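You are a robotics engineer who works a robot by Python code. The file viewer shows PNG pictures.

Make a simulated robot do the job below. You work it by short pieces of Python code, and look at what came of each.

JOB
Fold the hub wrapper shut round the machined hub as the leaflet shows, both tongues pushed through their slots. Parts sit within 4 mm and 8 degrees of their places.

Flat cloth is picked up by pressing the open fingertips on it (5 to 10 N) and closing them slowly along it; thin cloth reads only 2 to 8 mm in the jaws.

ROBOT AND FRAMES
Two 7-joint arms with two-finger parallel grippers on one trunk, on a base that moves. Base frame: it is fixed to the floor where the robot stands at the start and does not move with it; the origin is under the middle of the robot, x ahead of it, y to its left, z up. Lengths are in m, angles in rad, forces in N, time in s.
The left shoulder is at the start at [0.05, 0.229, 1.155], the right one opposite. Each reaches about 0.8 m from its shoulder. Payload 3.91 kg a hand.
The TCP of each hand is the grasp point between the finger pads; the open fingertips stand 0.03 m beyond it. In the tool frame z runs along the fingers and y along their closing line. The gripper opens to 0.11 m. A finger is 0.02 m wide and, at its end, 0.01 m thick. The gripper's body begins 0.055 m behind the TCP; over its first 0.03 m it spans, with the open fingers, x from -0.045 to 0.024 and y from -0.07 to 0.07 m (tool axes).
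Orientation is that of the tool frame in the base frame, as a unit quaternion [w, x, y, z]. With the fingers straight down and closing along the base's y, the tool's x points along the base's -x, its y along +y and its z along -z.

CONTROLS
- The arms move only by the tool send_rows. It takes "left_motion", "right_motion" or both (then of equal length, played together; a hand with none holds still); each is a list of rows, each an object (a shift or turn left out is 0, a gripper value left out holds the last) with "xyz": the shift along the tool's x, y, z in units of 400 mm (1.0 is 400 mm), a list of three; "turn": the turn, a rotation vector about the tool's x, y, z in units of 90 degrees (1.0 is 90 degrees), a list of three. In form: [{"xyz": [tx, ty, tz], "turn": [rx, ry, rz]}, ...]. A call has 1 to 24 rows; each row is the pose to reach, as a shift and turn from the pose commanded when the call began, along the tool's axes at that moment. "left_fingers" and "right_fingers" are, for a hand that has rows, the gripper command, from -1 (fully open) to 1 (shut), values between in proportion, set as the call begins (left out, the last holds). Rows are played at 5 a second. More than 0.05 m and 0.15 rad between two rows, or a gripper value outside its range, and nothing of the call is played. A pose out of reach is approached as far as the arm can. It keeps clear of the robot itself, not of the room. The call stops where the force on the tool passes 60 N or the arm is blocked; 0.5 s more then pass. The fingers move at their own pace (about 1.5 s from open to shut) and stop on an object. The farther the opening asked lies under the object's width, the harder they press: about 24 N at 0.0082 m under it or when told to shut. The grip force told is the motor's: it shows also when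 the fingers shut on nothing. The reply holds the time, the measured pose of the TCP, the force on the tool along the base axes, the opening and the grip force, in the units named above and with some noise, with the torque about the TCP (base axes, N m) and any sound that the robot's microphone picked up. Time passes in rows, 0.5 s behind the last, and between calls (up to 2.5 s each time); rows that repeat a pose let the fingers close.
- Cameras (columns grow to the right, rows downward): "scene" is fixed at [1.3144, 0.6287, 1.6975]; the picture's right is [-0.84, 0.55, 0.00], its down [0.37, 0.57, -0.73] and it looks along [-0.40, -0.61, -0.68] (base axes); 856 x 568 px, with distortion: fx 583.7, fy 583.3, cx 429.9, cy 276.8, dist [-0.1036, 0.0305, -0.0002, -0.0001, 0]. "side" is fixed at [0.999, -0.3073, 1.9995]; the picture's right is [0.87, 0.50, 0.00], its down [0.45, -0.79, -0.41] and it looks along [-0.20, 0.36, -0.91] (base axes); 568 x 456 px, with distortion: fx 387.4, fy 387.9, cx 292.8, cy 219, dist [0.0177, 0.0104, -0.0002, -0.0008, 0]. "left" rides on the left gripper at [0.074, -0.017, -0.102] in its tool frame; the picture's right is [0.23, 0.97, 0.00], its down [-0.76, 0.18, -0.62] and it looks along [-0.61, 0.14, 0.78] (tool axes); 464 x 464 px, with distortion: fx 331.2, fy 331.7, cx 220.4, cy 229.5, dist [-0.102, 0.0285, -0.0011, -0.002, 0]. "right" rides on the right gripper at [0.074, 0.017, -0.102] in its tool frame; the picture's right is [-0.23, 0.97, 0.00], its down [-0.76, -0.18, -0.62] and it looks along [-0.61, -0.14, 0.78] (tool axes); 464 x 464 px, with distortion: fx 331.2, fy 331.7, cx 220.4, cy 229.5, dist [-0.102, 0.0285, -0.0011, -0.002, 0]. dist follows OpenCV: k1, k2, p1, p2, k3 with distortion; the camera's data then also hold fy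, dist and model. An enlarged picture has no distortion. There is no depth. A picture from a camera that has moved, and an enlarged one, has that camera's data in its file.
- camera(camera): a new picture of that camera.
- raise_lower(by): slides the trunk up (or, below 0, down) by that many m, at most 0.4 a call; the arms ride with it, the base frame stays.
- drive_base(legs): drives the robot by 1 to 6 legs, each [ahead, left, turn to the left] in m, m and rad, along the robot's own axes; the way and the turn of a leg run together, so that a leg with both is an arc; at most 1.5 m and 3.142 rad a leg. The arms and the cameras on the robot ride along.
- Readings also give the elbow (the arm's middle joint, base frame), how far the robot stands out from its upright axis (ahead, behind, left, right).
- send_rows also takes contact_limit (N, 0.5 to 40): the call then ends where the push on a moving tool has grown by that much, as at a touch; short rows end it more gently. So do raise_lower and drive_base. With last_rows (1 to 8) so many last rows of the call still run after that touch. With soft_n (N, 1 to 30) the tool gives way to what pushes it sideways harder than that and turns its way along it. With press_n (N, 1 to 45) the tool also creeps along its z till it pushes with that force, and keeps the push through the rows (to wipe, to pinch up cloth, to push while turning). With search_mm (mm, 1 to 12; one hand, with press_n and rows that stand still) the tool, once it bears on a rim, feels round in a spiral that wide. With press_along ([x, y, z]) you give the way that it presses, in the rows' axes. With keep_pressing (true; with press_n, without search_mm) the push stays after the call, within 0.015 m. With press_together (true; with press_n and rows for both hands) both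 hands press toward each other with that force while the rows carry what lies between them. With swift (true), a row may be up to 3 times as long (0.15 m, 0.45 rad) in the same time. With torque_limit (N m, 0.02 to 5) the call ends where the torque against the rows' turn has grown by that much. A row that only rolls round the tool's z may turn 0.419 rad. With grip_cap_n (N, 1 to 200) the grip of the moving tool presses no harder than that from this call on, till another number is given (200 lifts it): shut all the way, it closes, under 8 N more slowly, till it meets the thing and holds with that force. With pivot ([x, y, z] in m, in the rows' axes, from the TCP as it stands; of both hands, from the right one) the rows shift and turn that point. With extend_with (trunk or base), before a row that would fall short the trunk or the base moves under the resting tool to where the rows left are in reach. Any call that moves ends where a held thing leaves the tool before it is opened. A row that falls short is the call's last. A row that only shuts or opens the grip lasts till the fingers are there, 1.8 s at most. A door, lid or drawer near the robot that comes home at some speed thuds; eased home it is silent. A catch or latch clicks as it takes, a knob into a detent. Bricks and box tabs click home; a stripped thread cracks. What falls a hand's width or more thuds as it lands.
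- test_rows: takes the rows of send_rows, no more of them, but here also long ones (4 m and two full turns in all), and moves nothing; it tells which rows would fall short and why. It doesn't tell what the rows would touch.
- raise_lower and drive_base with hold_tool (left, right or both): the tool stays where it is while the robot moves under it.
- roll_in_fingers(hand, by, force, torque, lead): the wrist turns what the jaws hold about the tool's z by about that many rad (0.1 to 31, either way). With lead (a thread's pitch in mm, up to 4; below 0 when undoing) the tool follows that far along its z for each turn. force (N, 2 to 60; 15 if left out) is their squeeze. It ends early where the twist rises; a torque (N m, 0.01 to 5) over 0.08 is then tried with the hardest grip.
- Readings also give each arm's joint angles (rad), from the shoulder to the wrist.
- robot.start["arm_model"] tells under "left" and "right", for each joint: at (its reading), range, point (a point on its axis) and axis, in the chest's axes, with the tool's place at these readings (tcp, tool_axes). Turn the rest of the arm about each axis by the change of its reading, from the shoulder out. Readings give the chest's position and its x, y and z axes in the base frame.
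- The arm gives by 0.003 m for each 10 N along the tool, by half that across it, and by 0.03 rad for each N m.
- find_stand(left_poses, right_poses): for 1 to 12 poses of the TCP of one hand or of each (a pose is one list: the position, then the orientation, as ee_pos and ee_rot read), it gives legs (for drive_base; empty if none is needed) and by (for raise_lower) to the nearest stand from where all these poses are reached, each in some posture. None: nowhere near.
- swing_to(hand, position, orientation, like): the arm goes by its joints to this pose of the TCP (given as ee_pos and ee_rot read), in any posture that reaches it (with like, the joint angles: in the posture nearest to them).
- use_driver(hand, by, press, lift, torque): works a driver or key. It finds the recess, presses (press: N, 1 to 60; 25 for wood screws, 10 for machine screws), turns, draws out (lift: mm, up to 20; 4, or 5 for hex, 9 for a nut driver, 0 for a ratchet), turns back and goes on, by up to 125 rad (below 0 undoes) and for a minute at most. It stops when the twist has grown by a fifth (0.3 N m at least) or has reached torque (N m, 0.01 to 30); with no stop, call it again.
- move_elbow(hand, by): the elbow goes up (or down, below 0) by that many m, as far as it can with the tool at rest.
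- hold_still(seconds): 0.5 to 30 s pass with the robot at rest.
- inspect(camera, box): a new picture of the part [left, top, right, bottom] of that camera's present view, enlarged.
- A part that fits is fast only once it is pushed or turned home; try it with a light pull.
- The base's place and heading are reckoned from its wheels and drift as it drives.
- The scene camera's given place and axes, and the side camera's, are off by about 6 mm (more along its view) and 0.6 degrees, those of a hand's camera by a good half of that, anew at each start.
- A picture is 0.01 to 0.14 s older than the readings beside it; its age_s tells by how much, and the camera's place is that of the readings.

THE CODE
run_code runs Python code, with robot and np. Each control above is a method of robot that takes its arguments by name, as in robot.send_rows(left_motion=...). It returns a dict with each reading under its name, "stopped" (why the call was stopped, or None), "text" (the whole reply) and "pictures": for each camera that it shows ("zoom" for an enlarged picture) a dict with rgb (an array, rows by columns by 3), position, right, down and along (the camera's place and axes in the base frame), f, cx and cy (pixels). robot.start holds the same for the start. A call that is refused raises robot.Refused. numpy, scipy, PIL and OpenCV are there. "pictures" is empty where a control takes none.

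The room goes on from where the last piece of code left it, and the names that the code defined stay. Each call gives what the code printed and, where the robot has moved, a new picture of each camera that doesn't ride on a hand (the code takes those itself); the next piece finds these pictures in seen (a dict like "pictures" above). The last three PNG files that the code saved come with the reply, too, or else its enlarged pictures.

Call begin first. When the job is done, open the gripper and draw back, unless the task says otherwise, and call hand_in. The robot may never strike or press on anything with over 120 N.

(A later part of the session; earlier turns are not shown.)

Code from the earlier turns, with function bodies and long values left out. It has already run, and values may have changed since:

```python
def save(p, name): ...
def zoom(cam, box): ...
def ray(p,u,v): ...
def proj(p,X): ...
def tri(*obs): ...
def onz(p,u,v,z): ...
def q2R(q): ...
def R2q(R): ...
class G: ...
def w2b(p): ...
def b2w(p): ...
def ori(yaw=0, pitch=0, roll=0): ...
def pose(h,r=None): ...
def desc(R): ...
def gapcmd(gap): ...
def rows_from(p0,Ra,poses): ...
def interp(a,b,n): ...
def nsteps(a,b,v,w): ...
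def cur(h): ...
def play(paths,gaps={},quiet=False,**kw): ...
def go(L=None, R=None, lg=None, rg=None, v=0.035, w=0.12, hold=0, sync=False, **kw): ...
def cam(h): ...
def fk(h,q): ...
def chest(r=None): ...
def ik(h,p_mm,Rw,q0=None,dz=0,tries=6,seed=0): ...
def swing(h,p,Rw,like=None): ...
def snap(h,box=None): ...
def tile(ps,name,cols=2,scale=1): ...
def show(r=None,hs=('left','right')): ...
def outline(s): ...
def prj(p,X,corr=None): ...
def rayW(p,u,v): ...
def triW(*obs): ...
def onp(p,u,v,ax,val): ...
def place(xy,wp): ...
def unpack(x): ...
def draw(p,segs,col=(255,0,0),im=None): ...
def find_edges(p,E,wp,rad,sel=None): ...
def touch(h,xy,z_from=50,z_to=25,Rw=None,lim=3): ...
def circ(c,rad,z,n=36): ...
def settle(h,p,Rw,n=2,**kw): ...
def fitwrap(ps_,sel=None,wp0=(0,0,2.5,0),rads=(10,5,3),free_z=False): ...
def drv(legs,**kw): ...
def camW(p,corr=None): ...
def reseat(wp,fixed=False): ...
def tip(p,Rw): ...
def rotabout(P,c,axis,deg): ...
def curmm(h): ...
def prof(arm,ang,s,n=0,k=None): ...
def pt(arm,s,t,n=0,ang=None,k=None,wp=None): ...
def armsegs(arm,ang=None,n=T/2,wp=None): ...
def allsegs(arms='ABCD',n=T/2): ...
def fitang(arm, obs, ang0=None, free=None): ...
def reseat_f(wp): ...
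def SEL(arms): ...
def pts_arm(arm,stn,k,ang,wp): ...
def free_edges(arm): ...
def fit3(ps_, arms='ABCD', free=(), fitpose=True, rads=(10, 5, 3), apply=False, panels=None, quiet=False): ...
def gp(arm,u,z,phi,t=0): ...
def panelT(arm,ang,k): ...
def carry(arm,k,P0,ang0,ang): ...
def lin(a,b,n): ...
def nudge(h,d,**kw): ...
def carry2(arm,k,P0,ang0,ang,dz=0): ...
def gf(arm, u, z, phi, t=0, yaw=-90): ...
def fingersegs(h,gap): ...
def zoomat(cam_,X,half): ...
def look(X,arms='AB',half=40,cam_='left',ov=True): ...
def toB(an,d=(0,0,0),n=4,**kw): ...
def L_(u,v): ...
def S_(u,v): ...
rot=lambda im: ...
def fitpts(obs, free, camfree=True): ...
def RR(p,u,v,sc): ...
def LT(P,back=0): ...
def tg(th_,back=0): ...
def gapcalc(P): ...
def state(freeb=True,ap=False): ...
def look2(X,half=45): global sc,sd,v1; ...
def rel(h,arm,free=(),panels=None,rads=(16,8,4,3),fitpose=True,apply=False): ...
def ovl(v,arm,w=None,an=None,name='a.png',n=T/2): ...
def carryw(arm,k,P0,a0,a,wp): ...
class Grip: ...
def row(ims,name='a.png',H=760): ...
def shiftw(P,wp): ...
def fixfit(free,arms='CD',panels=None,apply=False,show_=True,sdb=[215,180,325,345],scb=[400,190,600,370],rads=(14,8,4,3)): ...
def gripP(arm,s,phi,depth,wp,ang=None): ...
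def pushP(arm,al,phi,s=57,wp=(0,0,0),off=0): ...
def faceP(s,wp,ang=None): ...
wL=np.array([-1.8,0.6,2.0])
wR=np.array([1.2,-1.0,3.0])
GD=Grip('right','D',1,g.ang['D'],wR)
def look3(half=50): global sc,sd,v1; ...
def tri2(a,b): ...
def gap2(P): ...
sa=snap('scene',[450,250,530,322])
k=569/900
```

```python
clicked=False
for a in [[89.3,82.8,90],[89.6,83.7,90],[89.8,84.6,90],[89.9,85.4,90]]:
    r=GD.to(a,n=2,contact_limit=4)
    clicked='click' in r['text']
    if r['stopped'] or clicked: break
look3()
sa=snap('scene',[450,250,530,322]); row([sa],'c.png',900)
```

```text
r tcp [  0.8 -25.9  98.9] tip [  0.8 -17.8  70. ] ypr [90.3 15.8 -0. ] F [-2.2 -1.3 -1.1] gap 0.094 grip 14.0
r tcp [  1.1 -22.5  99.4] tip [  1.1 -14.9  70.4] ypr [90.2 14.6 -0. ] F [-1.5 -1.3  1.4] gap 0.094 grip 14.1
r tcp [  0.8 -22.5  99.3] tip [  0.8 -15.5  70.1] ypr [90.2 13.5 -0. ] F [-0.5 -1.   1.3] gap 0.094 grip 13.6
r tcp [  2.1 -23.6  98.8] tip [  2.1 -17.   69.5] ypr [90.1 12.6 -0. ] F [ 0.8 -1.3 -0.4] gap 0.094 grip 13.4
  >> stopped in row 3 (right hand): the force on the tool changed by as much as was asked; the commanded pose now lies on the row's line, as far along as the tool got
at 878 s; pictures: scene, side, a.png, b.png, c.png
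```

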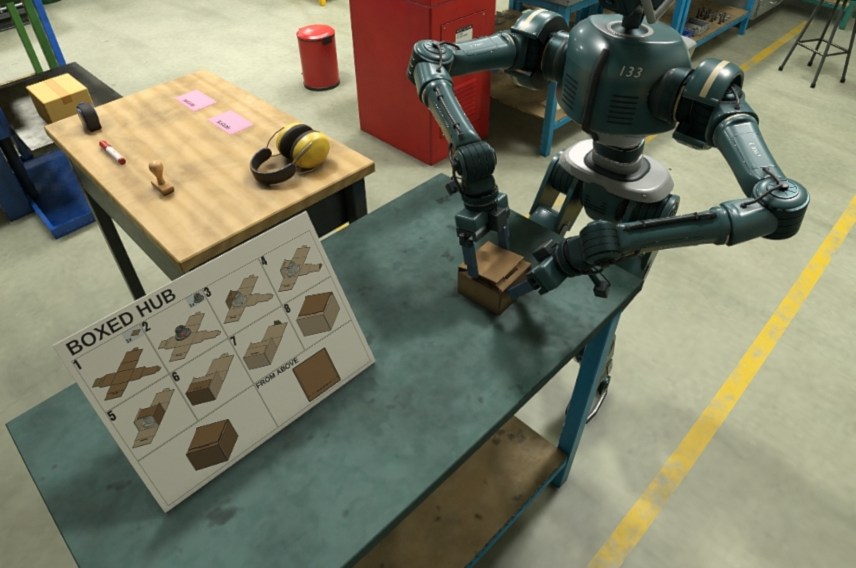

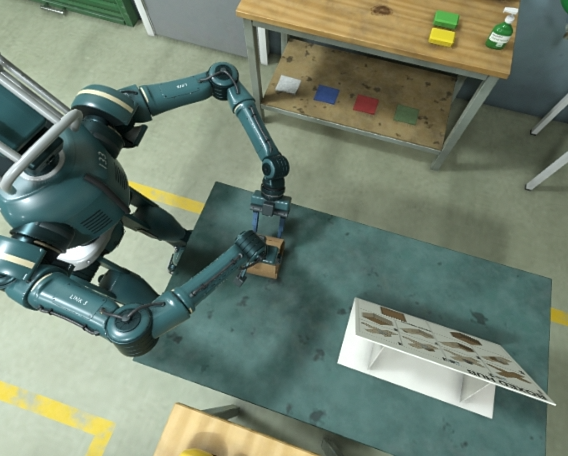

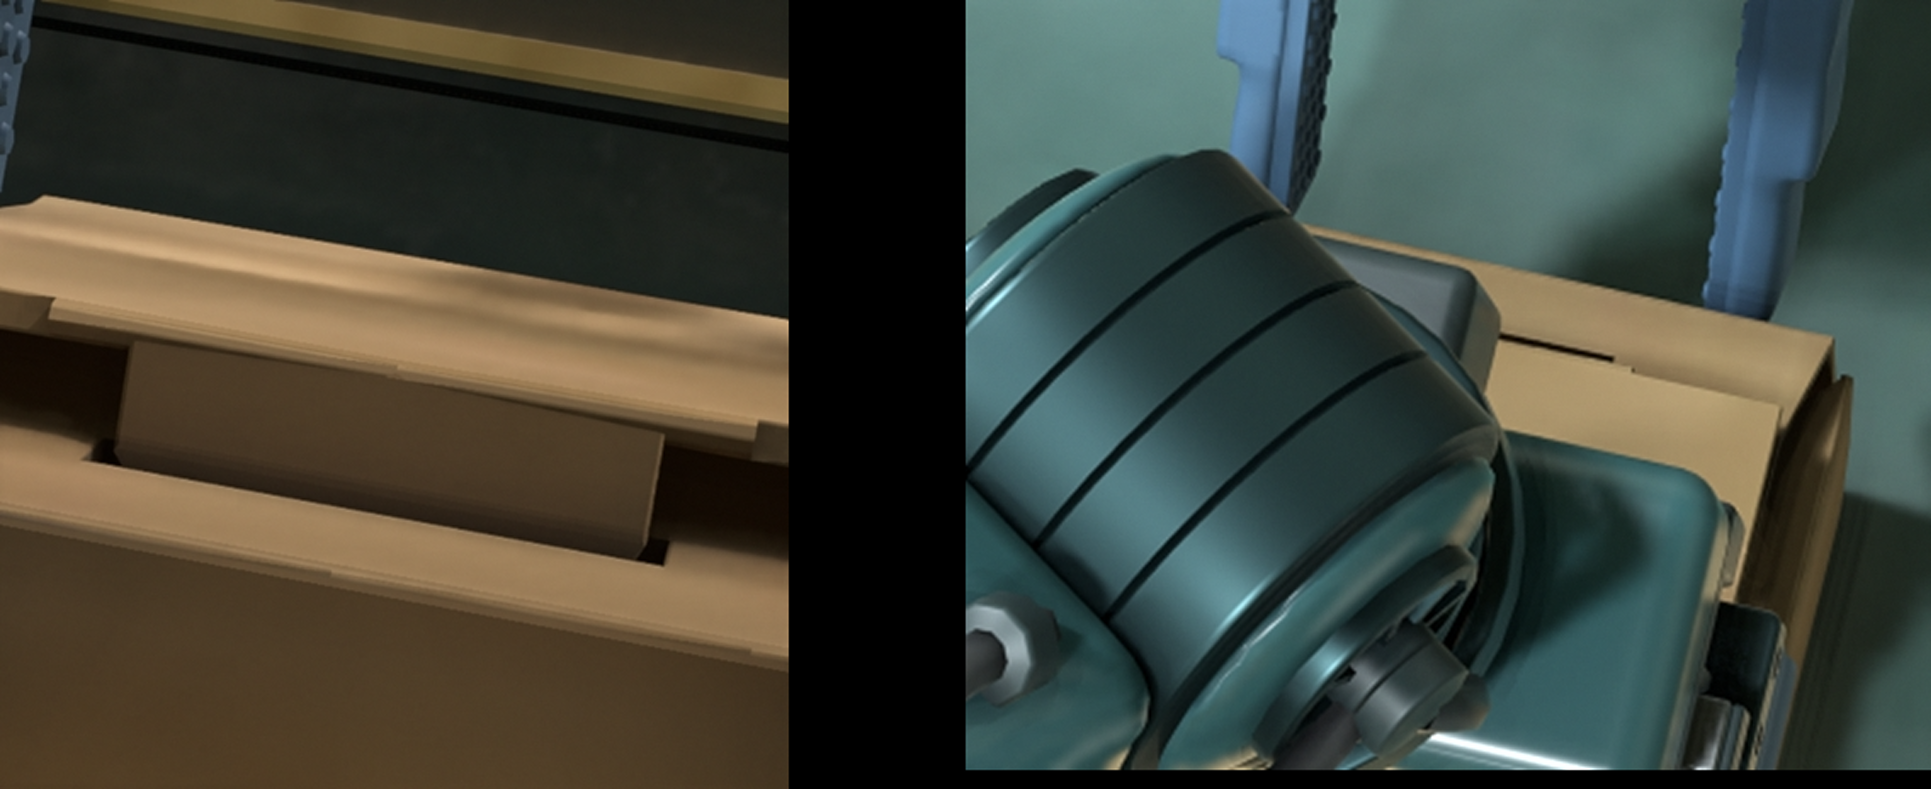

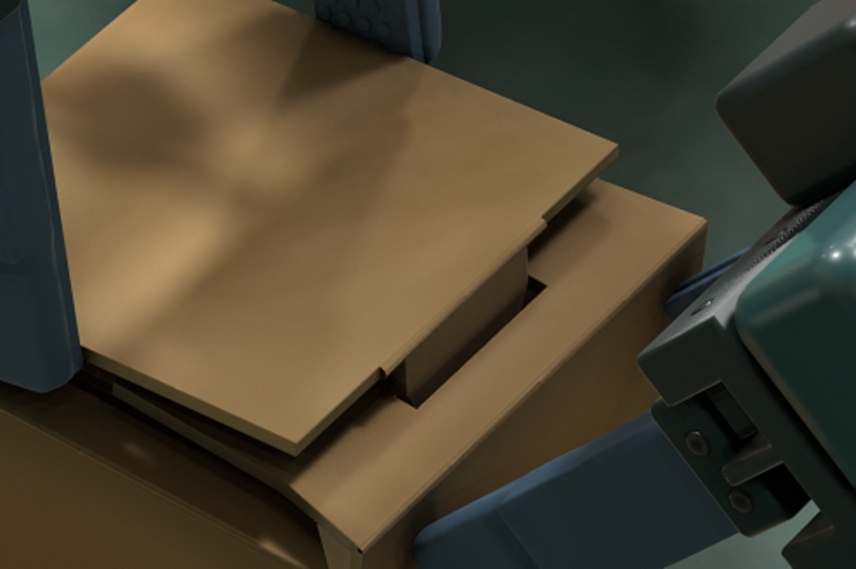

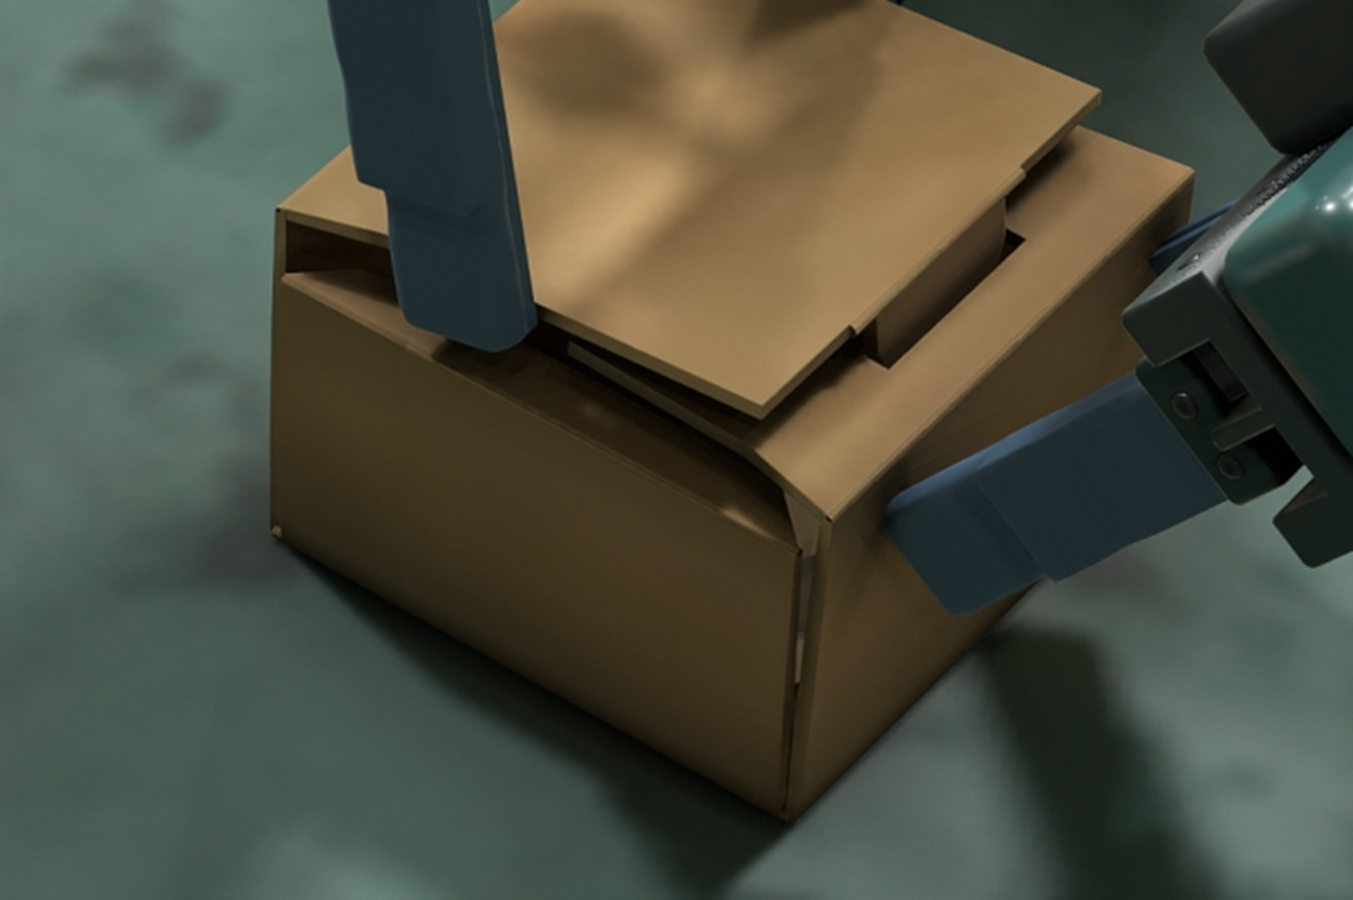

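```python
GD=Grip('right','D',1,[88.3,85.7,90],wR)
for a in [[88.7,86.1,90],[89.0,86.5,90],[89.1,87.1,90],[89.2,87.7,90],[89.2,88.4,90]]:
    r=GD.to(a,n=2,contact_limit=6)
    clicked='click' in r['text']
    if r['stopped'] or clicked: break
print(a,clicked)
look3()
sa=snap('scene',[450,250,530,322]); row([sa],'c.png',900)
```

```text
r tcp [  2.1 -23.2  98.5] tip [  2.1 -17.   69.1] ypr [90.1 11.9 -0. ] F [-0.5 -0.9 -1.4] gap 0.094 grip 14.4
r tcp [  0.9 -21.6  96.9] tip [  0.9 -15.9  67.5] ypr [90. 11.  0.] F [ 1.4 -1.9 -0.6] gap 0.094 grip 14.0
  >> heard: click
[89.0, 86.5, 90] True
at 880 s; pictures: scene, side, a.png, b.png, c.png
```

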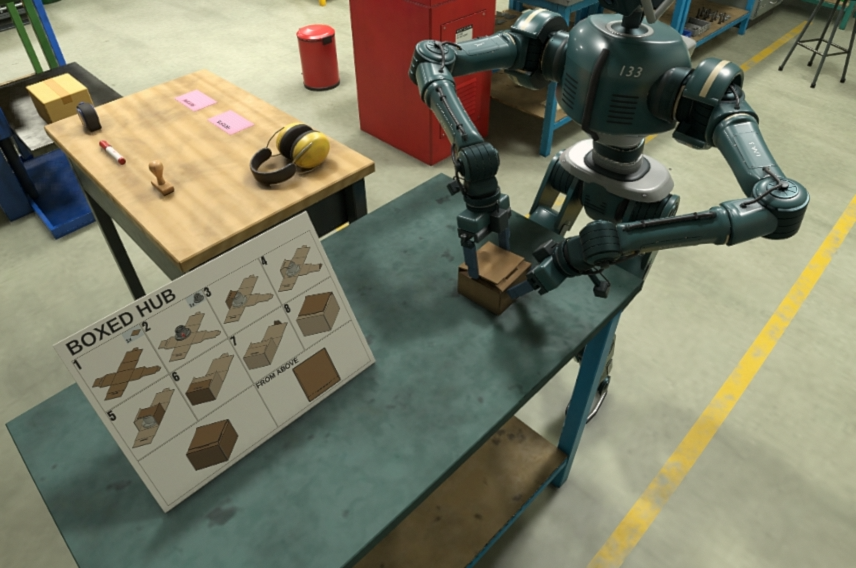

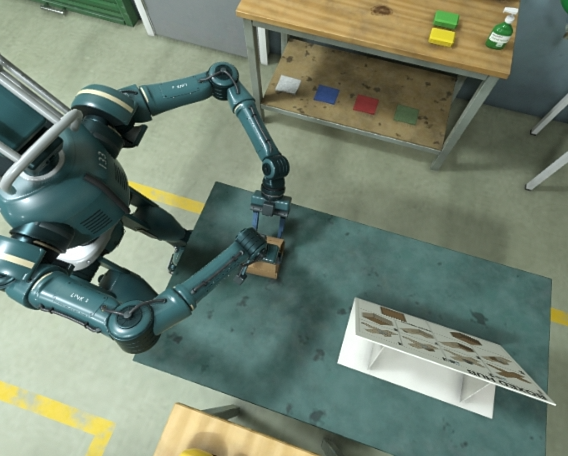

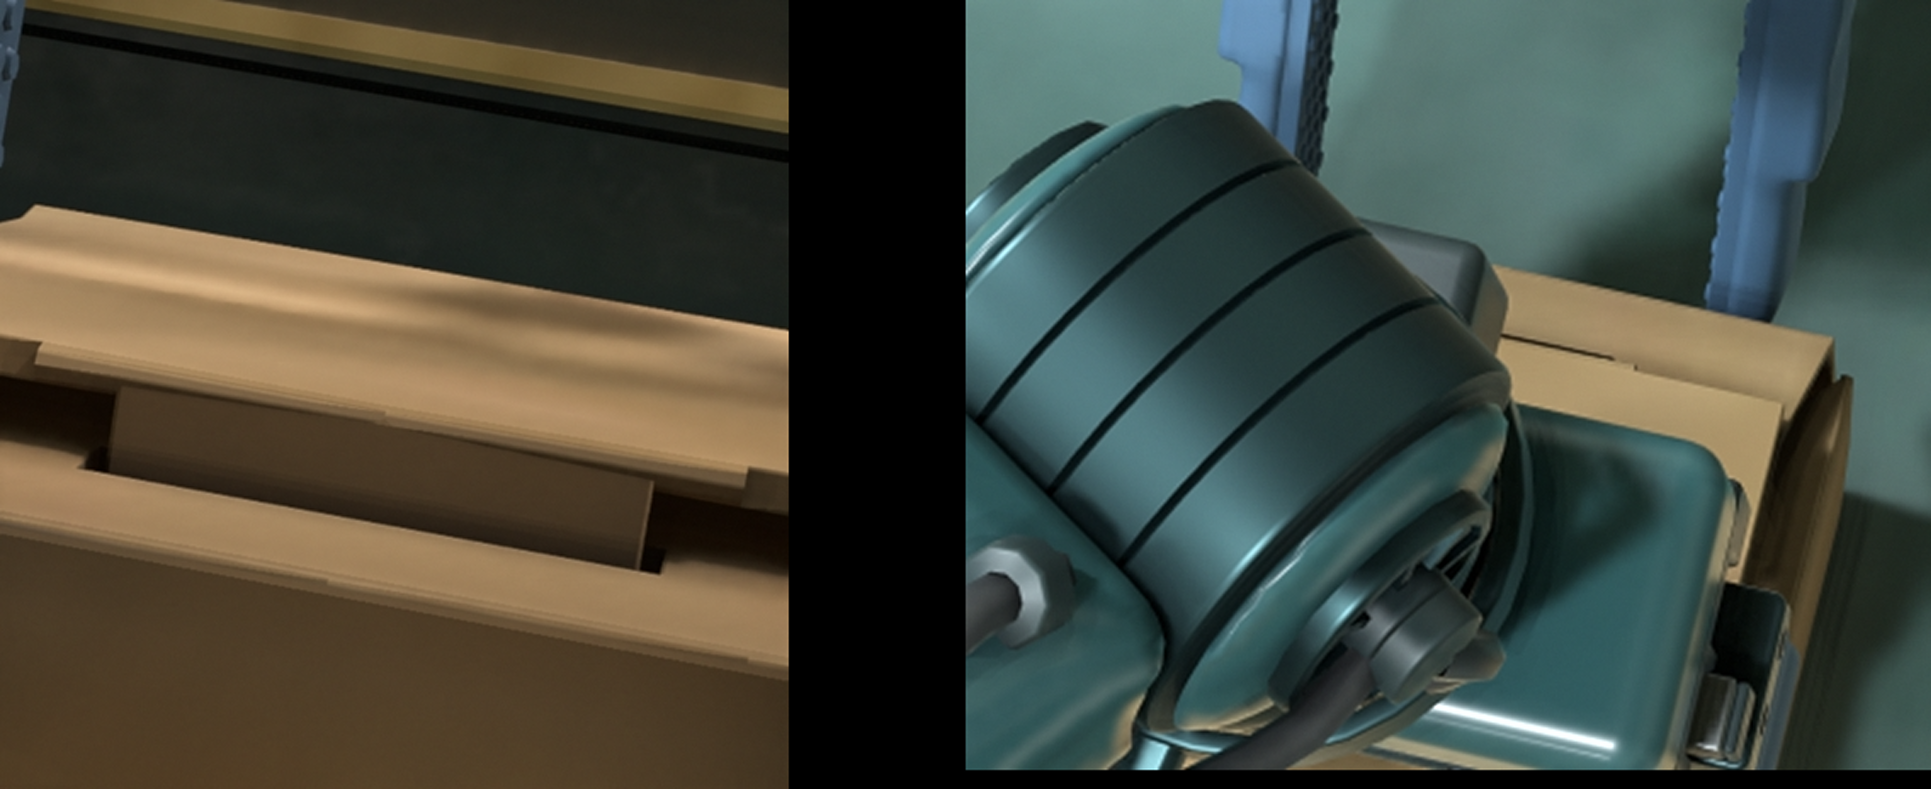

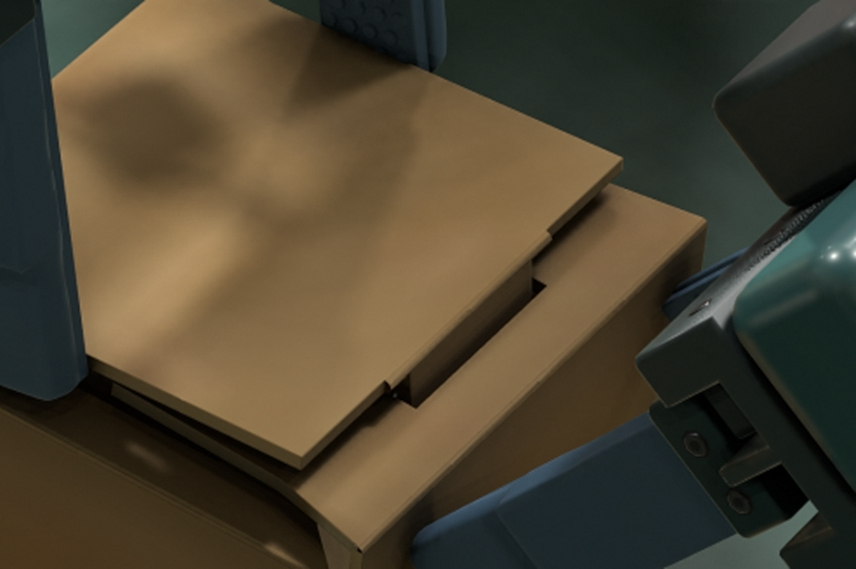

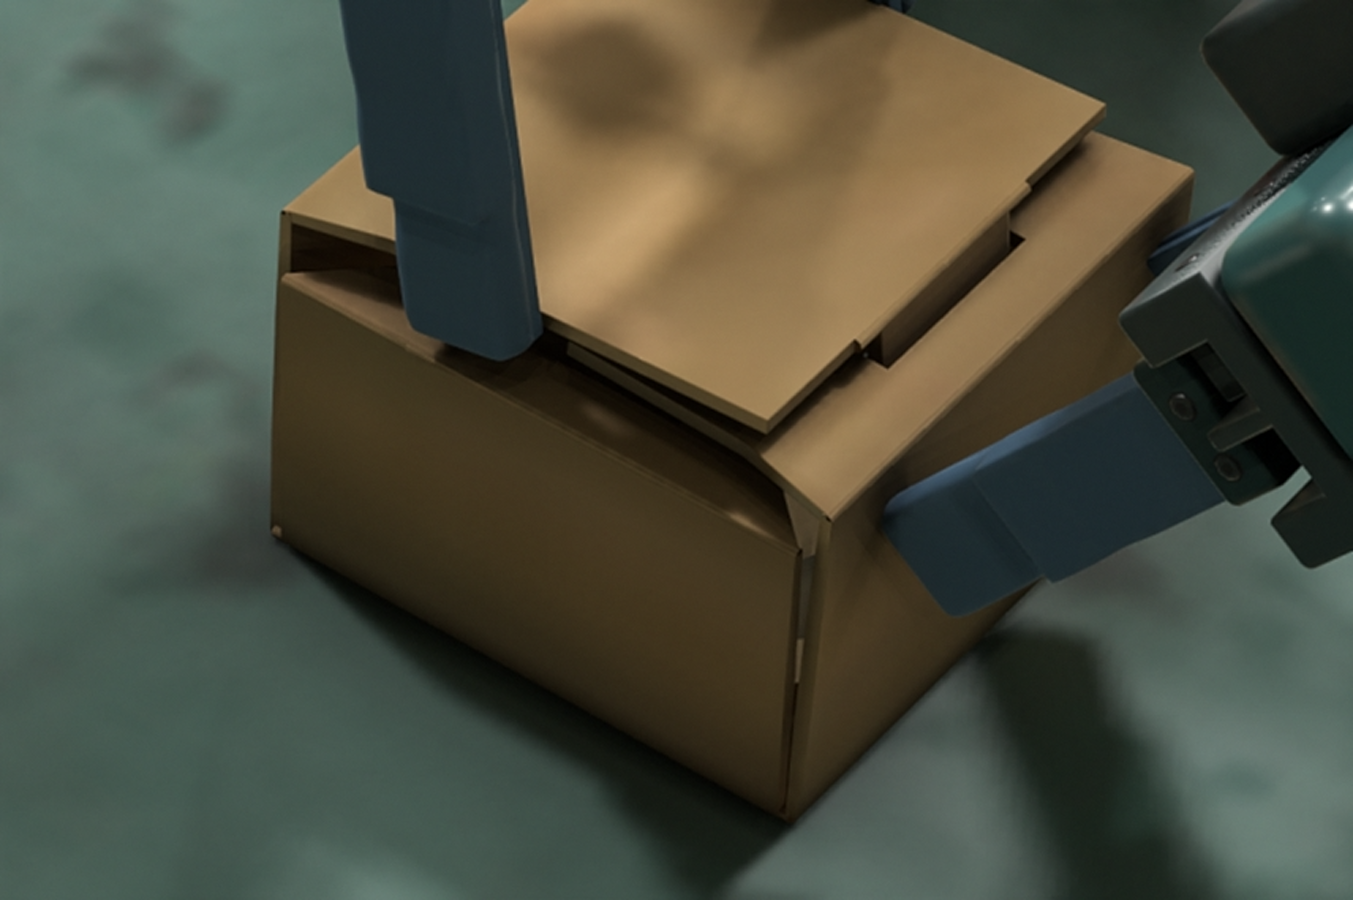

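```python
r=go(R=(None,None),rg=0.101,hold=4); r=go(R=(None,None),rg=0.11,hold=3)
p,Rw=curmm('right')
r=go(R=(p-Rw.apply([0,0,35]),Rw),v=0.008,hold=2)
show()
look3()
sa=snap('scene',[450,250,530,322]); row([sa],'c.png',900)
```

```text
r tcp [  0.8 -21.6  96.8] tip [  0.8 -15.8  67.4] ypr [90. 11.  0.] F [ 0.4 -0.4  0.1] gap 0.1011 grip 0.1
r tcp [  0.8 -21.6  96.8] tip [  0.8 -15.8  67.4] ypr [90. 11.  0.] F [-0.2  0.  -0.2] gap 0.1102 grip 0.1
r tcp [  2.2 -27.6 132. ] tip [  2.2 -21.9 102.6] ypr [90. 11.  0.] F [-0.3  0.1  0.4] gap 0.1102 grip 0.0
l tcp [-1.7 76.4 76.7] tip [-1.6 57.9 53.1] ypr [-89.9  38.1   0.1] F [0.  0.7 0.2] gap 0.066 grip 0.2
r tcp [  2.2 -27.6 132. ] tip [  2.2 -21.9 102.6] ypr [90. 11.  0.] F [-0.3  0.1  0.4] gap 0.1102 grip 0.0
at 884 s; pictures: scene, side, a.png, b.png, c.png
```

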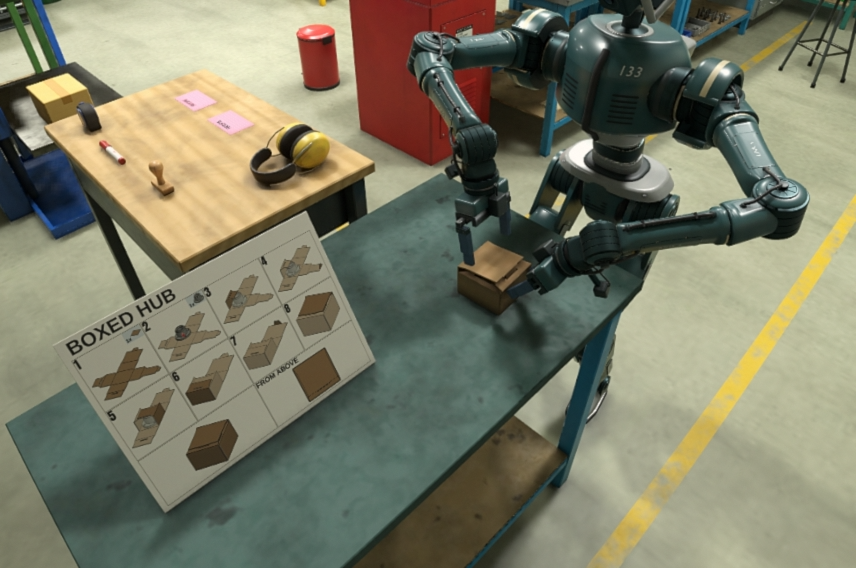

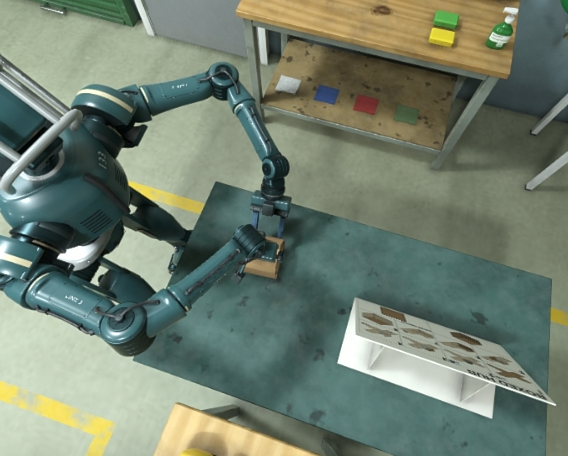

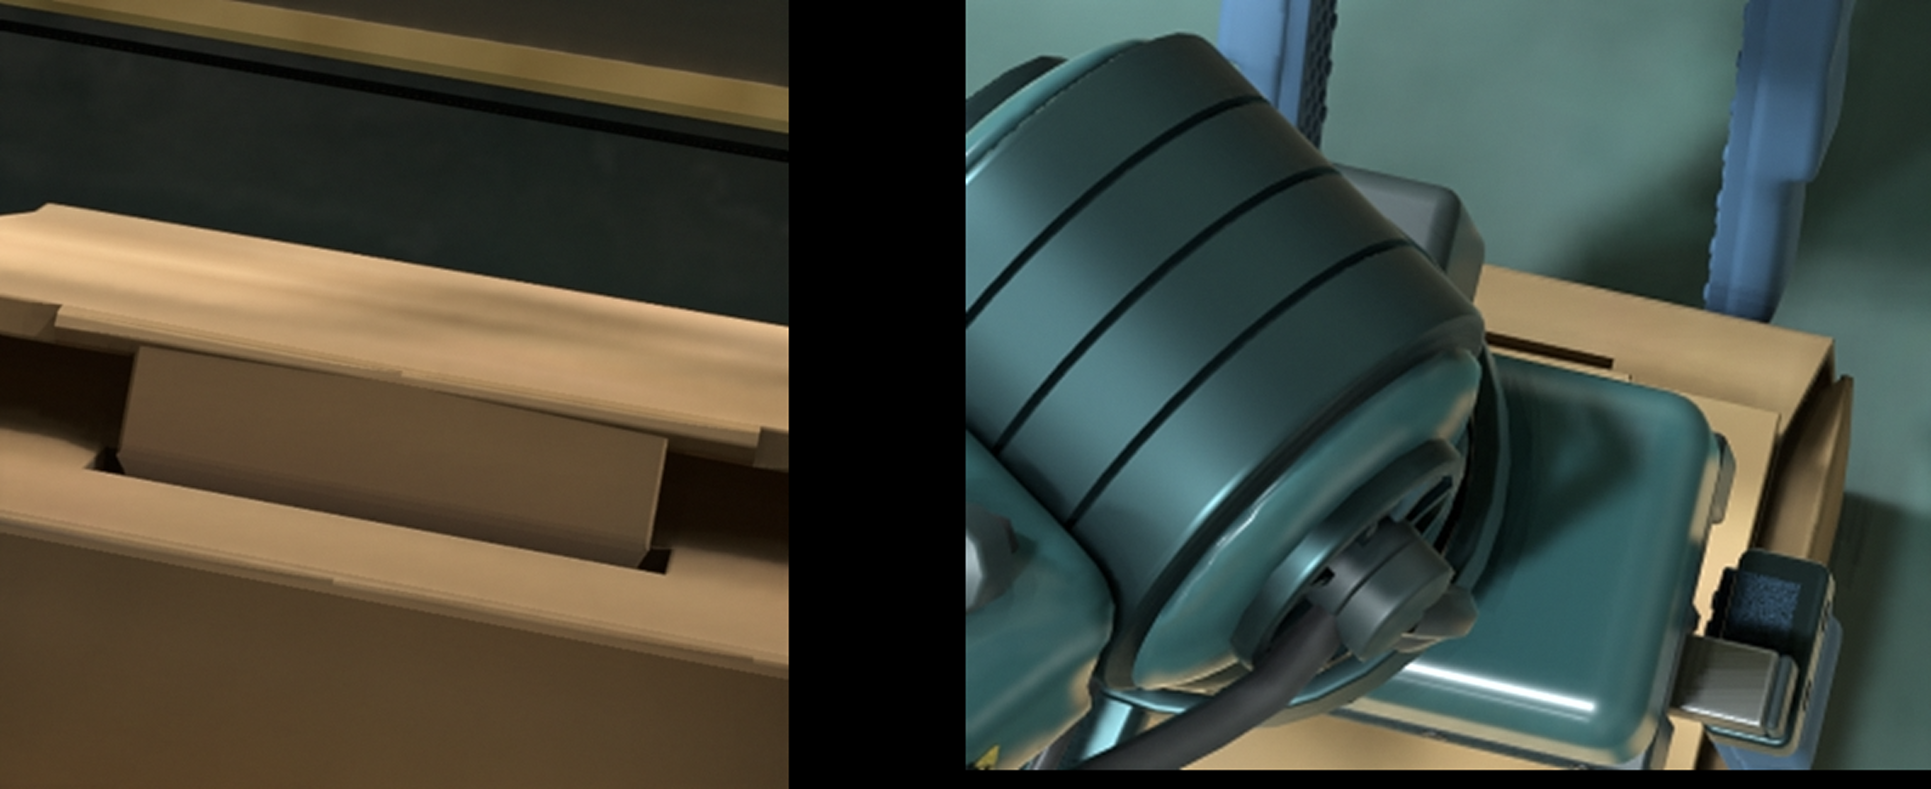

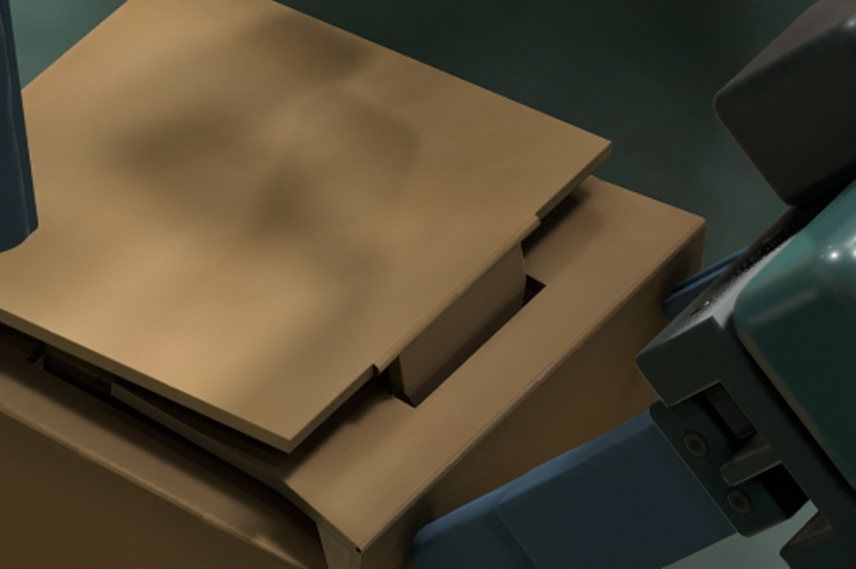

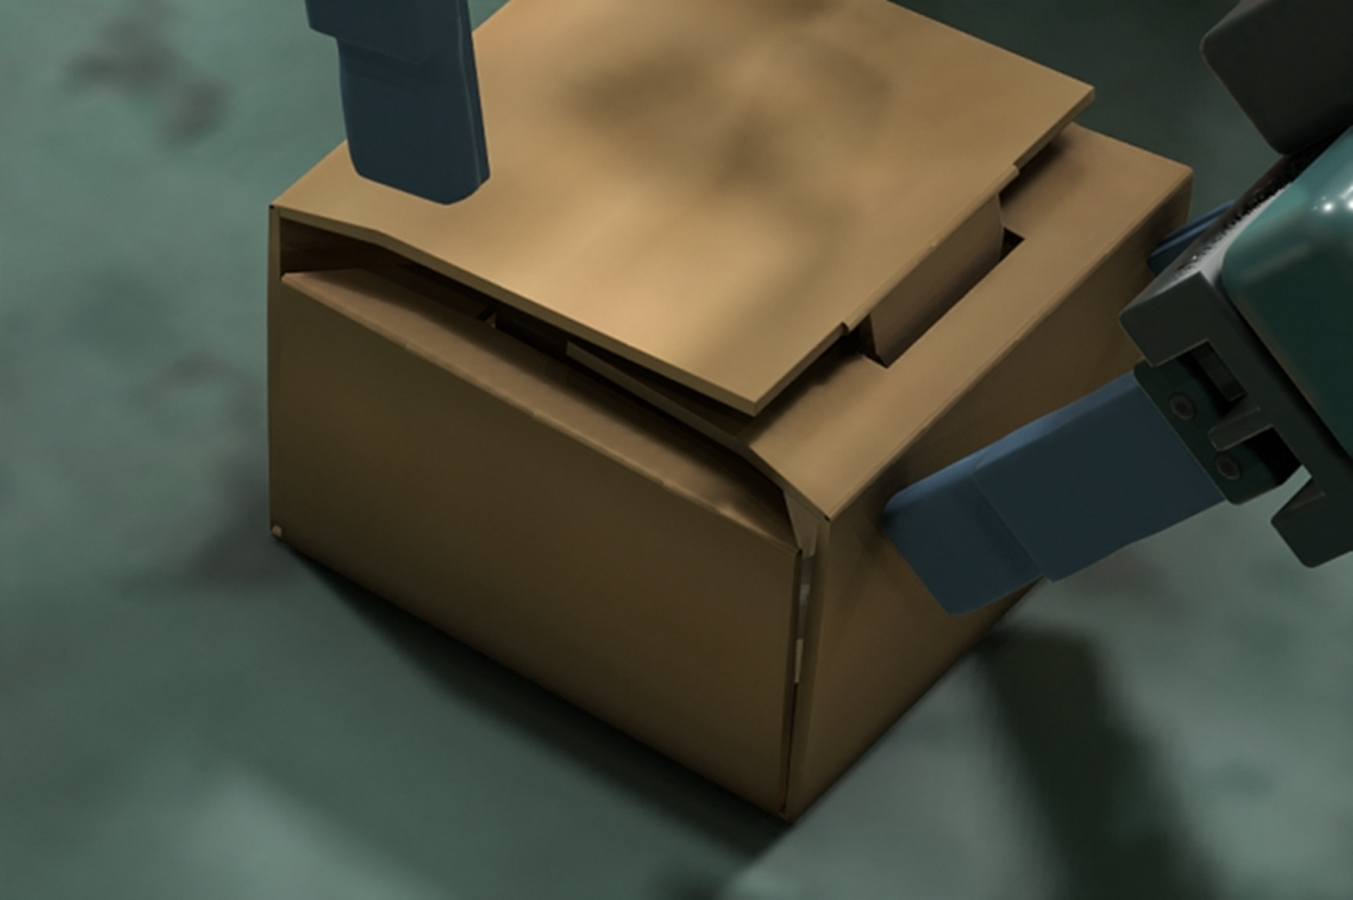

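```python
r=go(R=shiftw(gp('D',-18,100,82),wR),rg=0.0,v=0.015,hold=8)
r=go(R=shiftw(gp('D',-18,83,82),wR),v=0.004,hold=3,contact_limit=2)
r=go(R=shiftw(gp('D',-18,80.5,82),wR),v=0.001,hold=3,contact_limit=2)
look3()
```

```text
r tcp [  0.2  13.2 128.9] tip [ 0.2 17.3 99.2] ypr [90.1  7.9 -0. ] F [-0.1  0.1  0. ] gap 0.0331 grip 0.1
r tcp [  0.1  12.1 111.6] tip [ 0.1 16.3 81.9] ypr [90.1  7.9 -0. ] F [-0.3 -0.5  0.1] gap 0.0 grip 1.4
r tcp [  0.6  13.6 110. ] tip [ 0.5 17.7 80.3] ypr [90.1  7.9  0.2] F [ 0.1  0.  -0.3] gap 0.0 grip 1.5
at 890 s; pictures: scene, side, a.png, b.png
```

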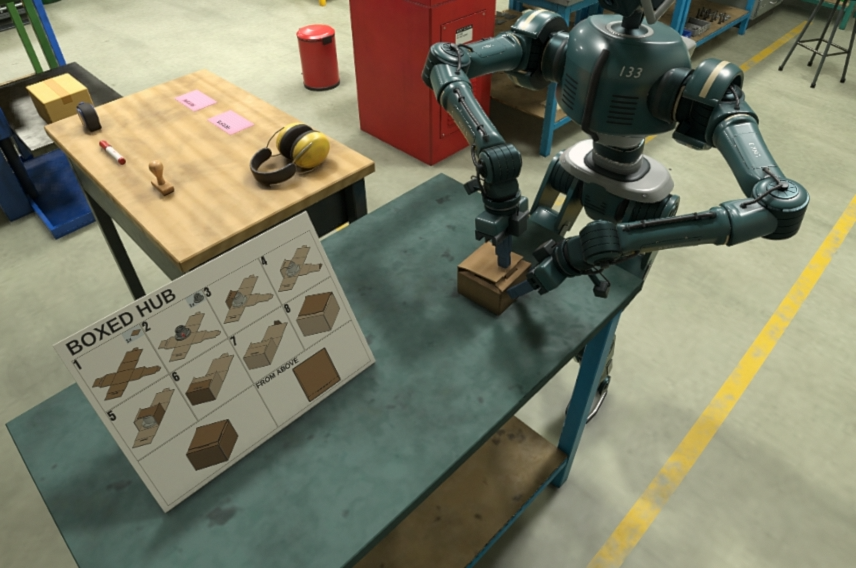

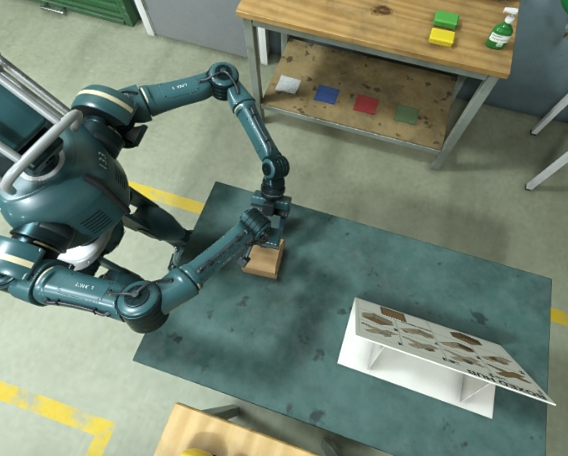

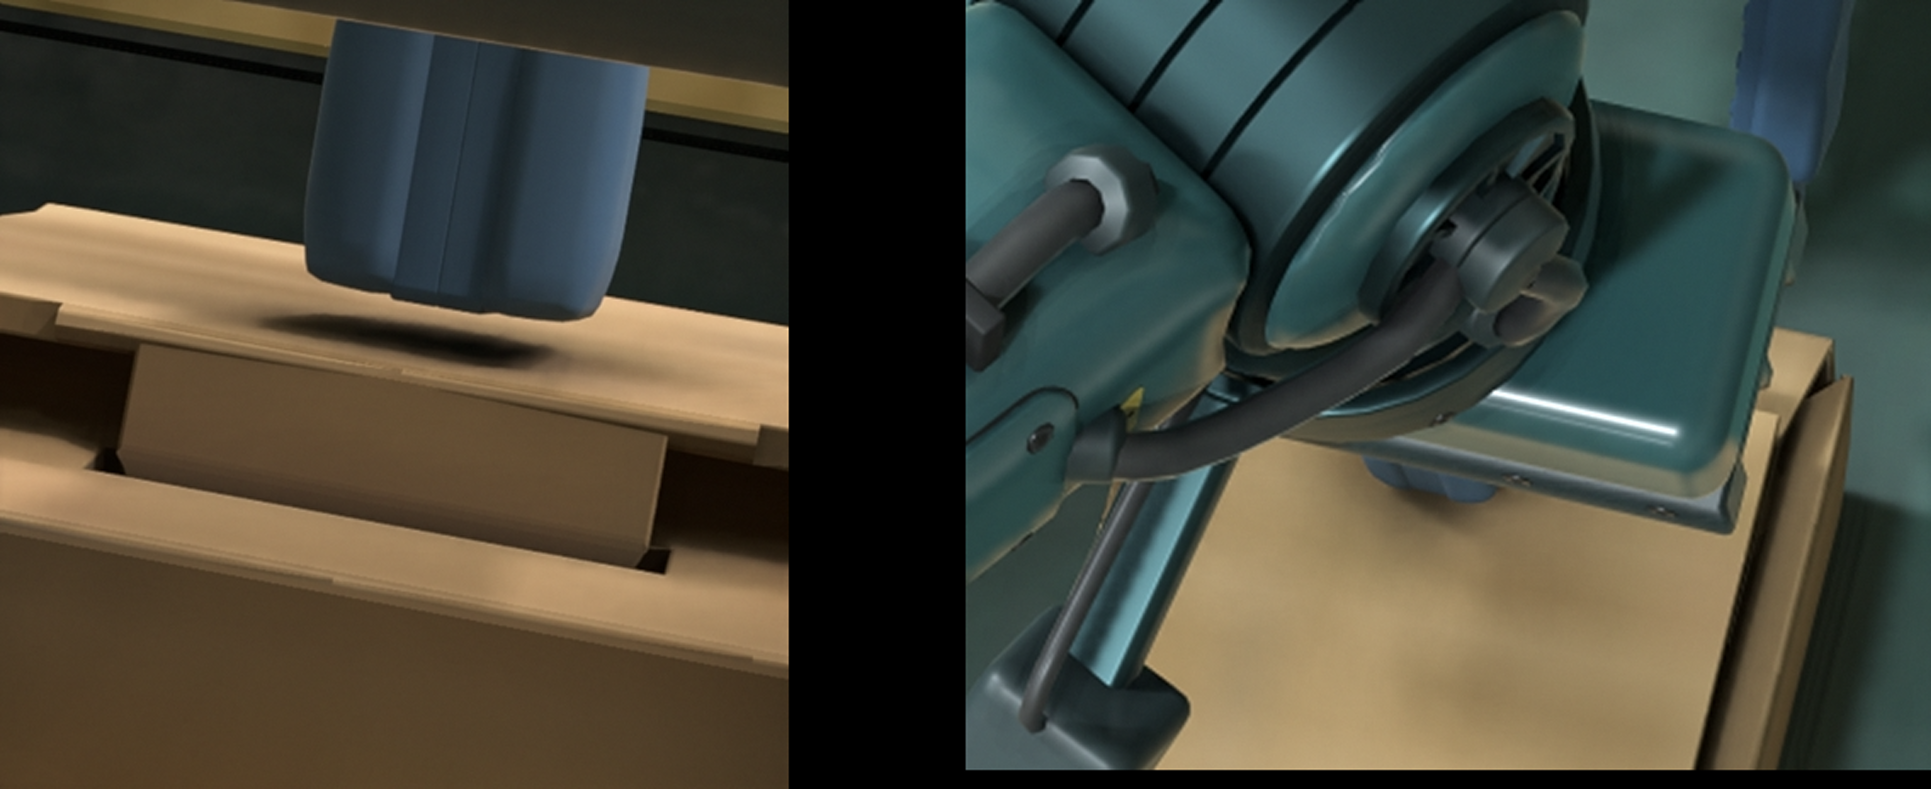

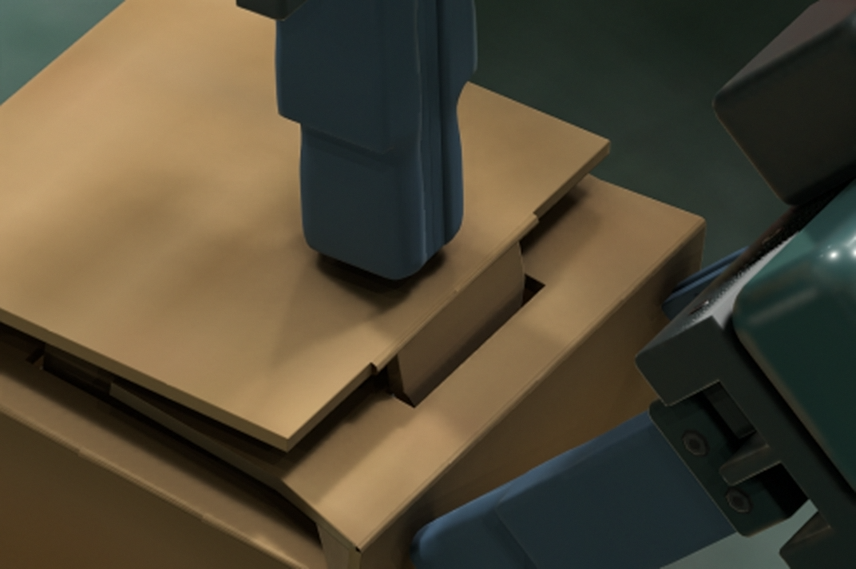

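```python
r=nudge('right',[0,1.5,-8.5],v=0.02,hold=4)
show()
look3()
sa=snap('scene',[450,250,530,322]); row([sa],'c.png',900)
```

```text
r tcp [  0.3  18.9 102.6] tip [ 0.3 23.  72.9] ypr [90.1  8.  -0. ] F [-0.2  1.9  3.6] gap 0.0 grip 1.5
  >> heard: click
l tcp [-1.8 76.9 76.8] tip [-1.7 58.4 53.2] ypr [-89.8  38.    0.1] F [0.  0.7 0. ] gap 0.066 grip 0.0
r tcp [  0.3  18.9 102.6] tip [ 0.3 23.  72.9] ypr [90.1  8.  -0. ] F [-0.2  1.9  3.6] gap 0.0 grip 1.5
  >> heard: click
at 891 s; pictures: scene, side, a.png, b.png, c.png
```

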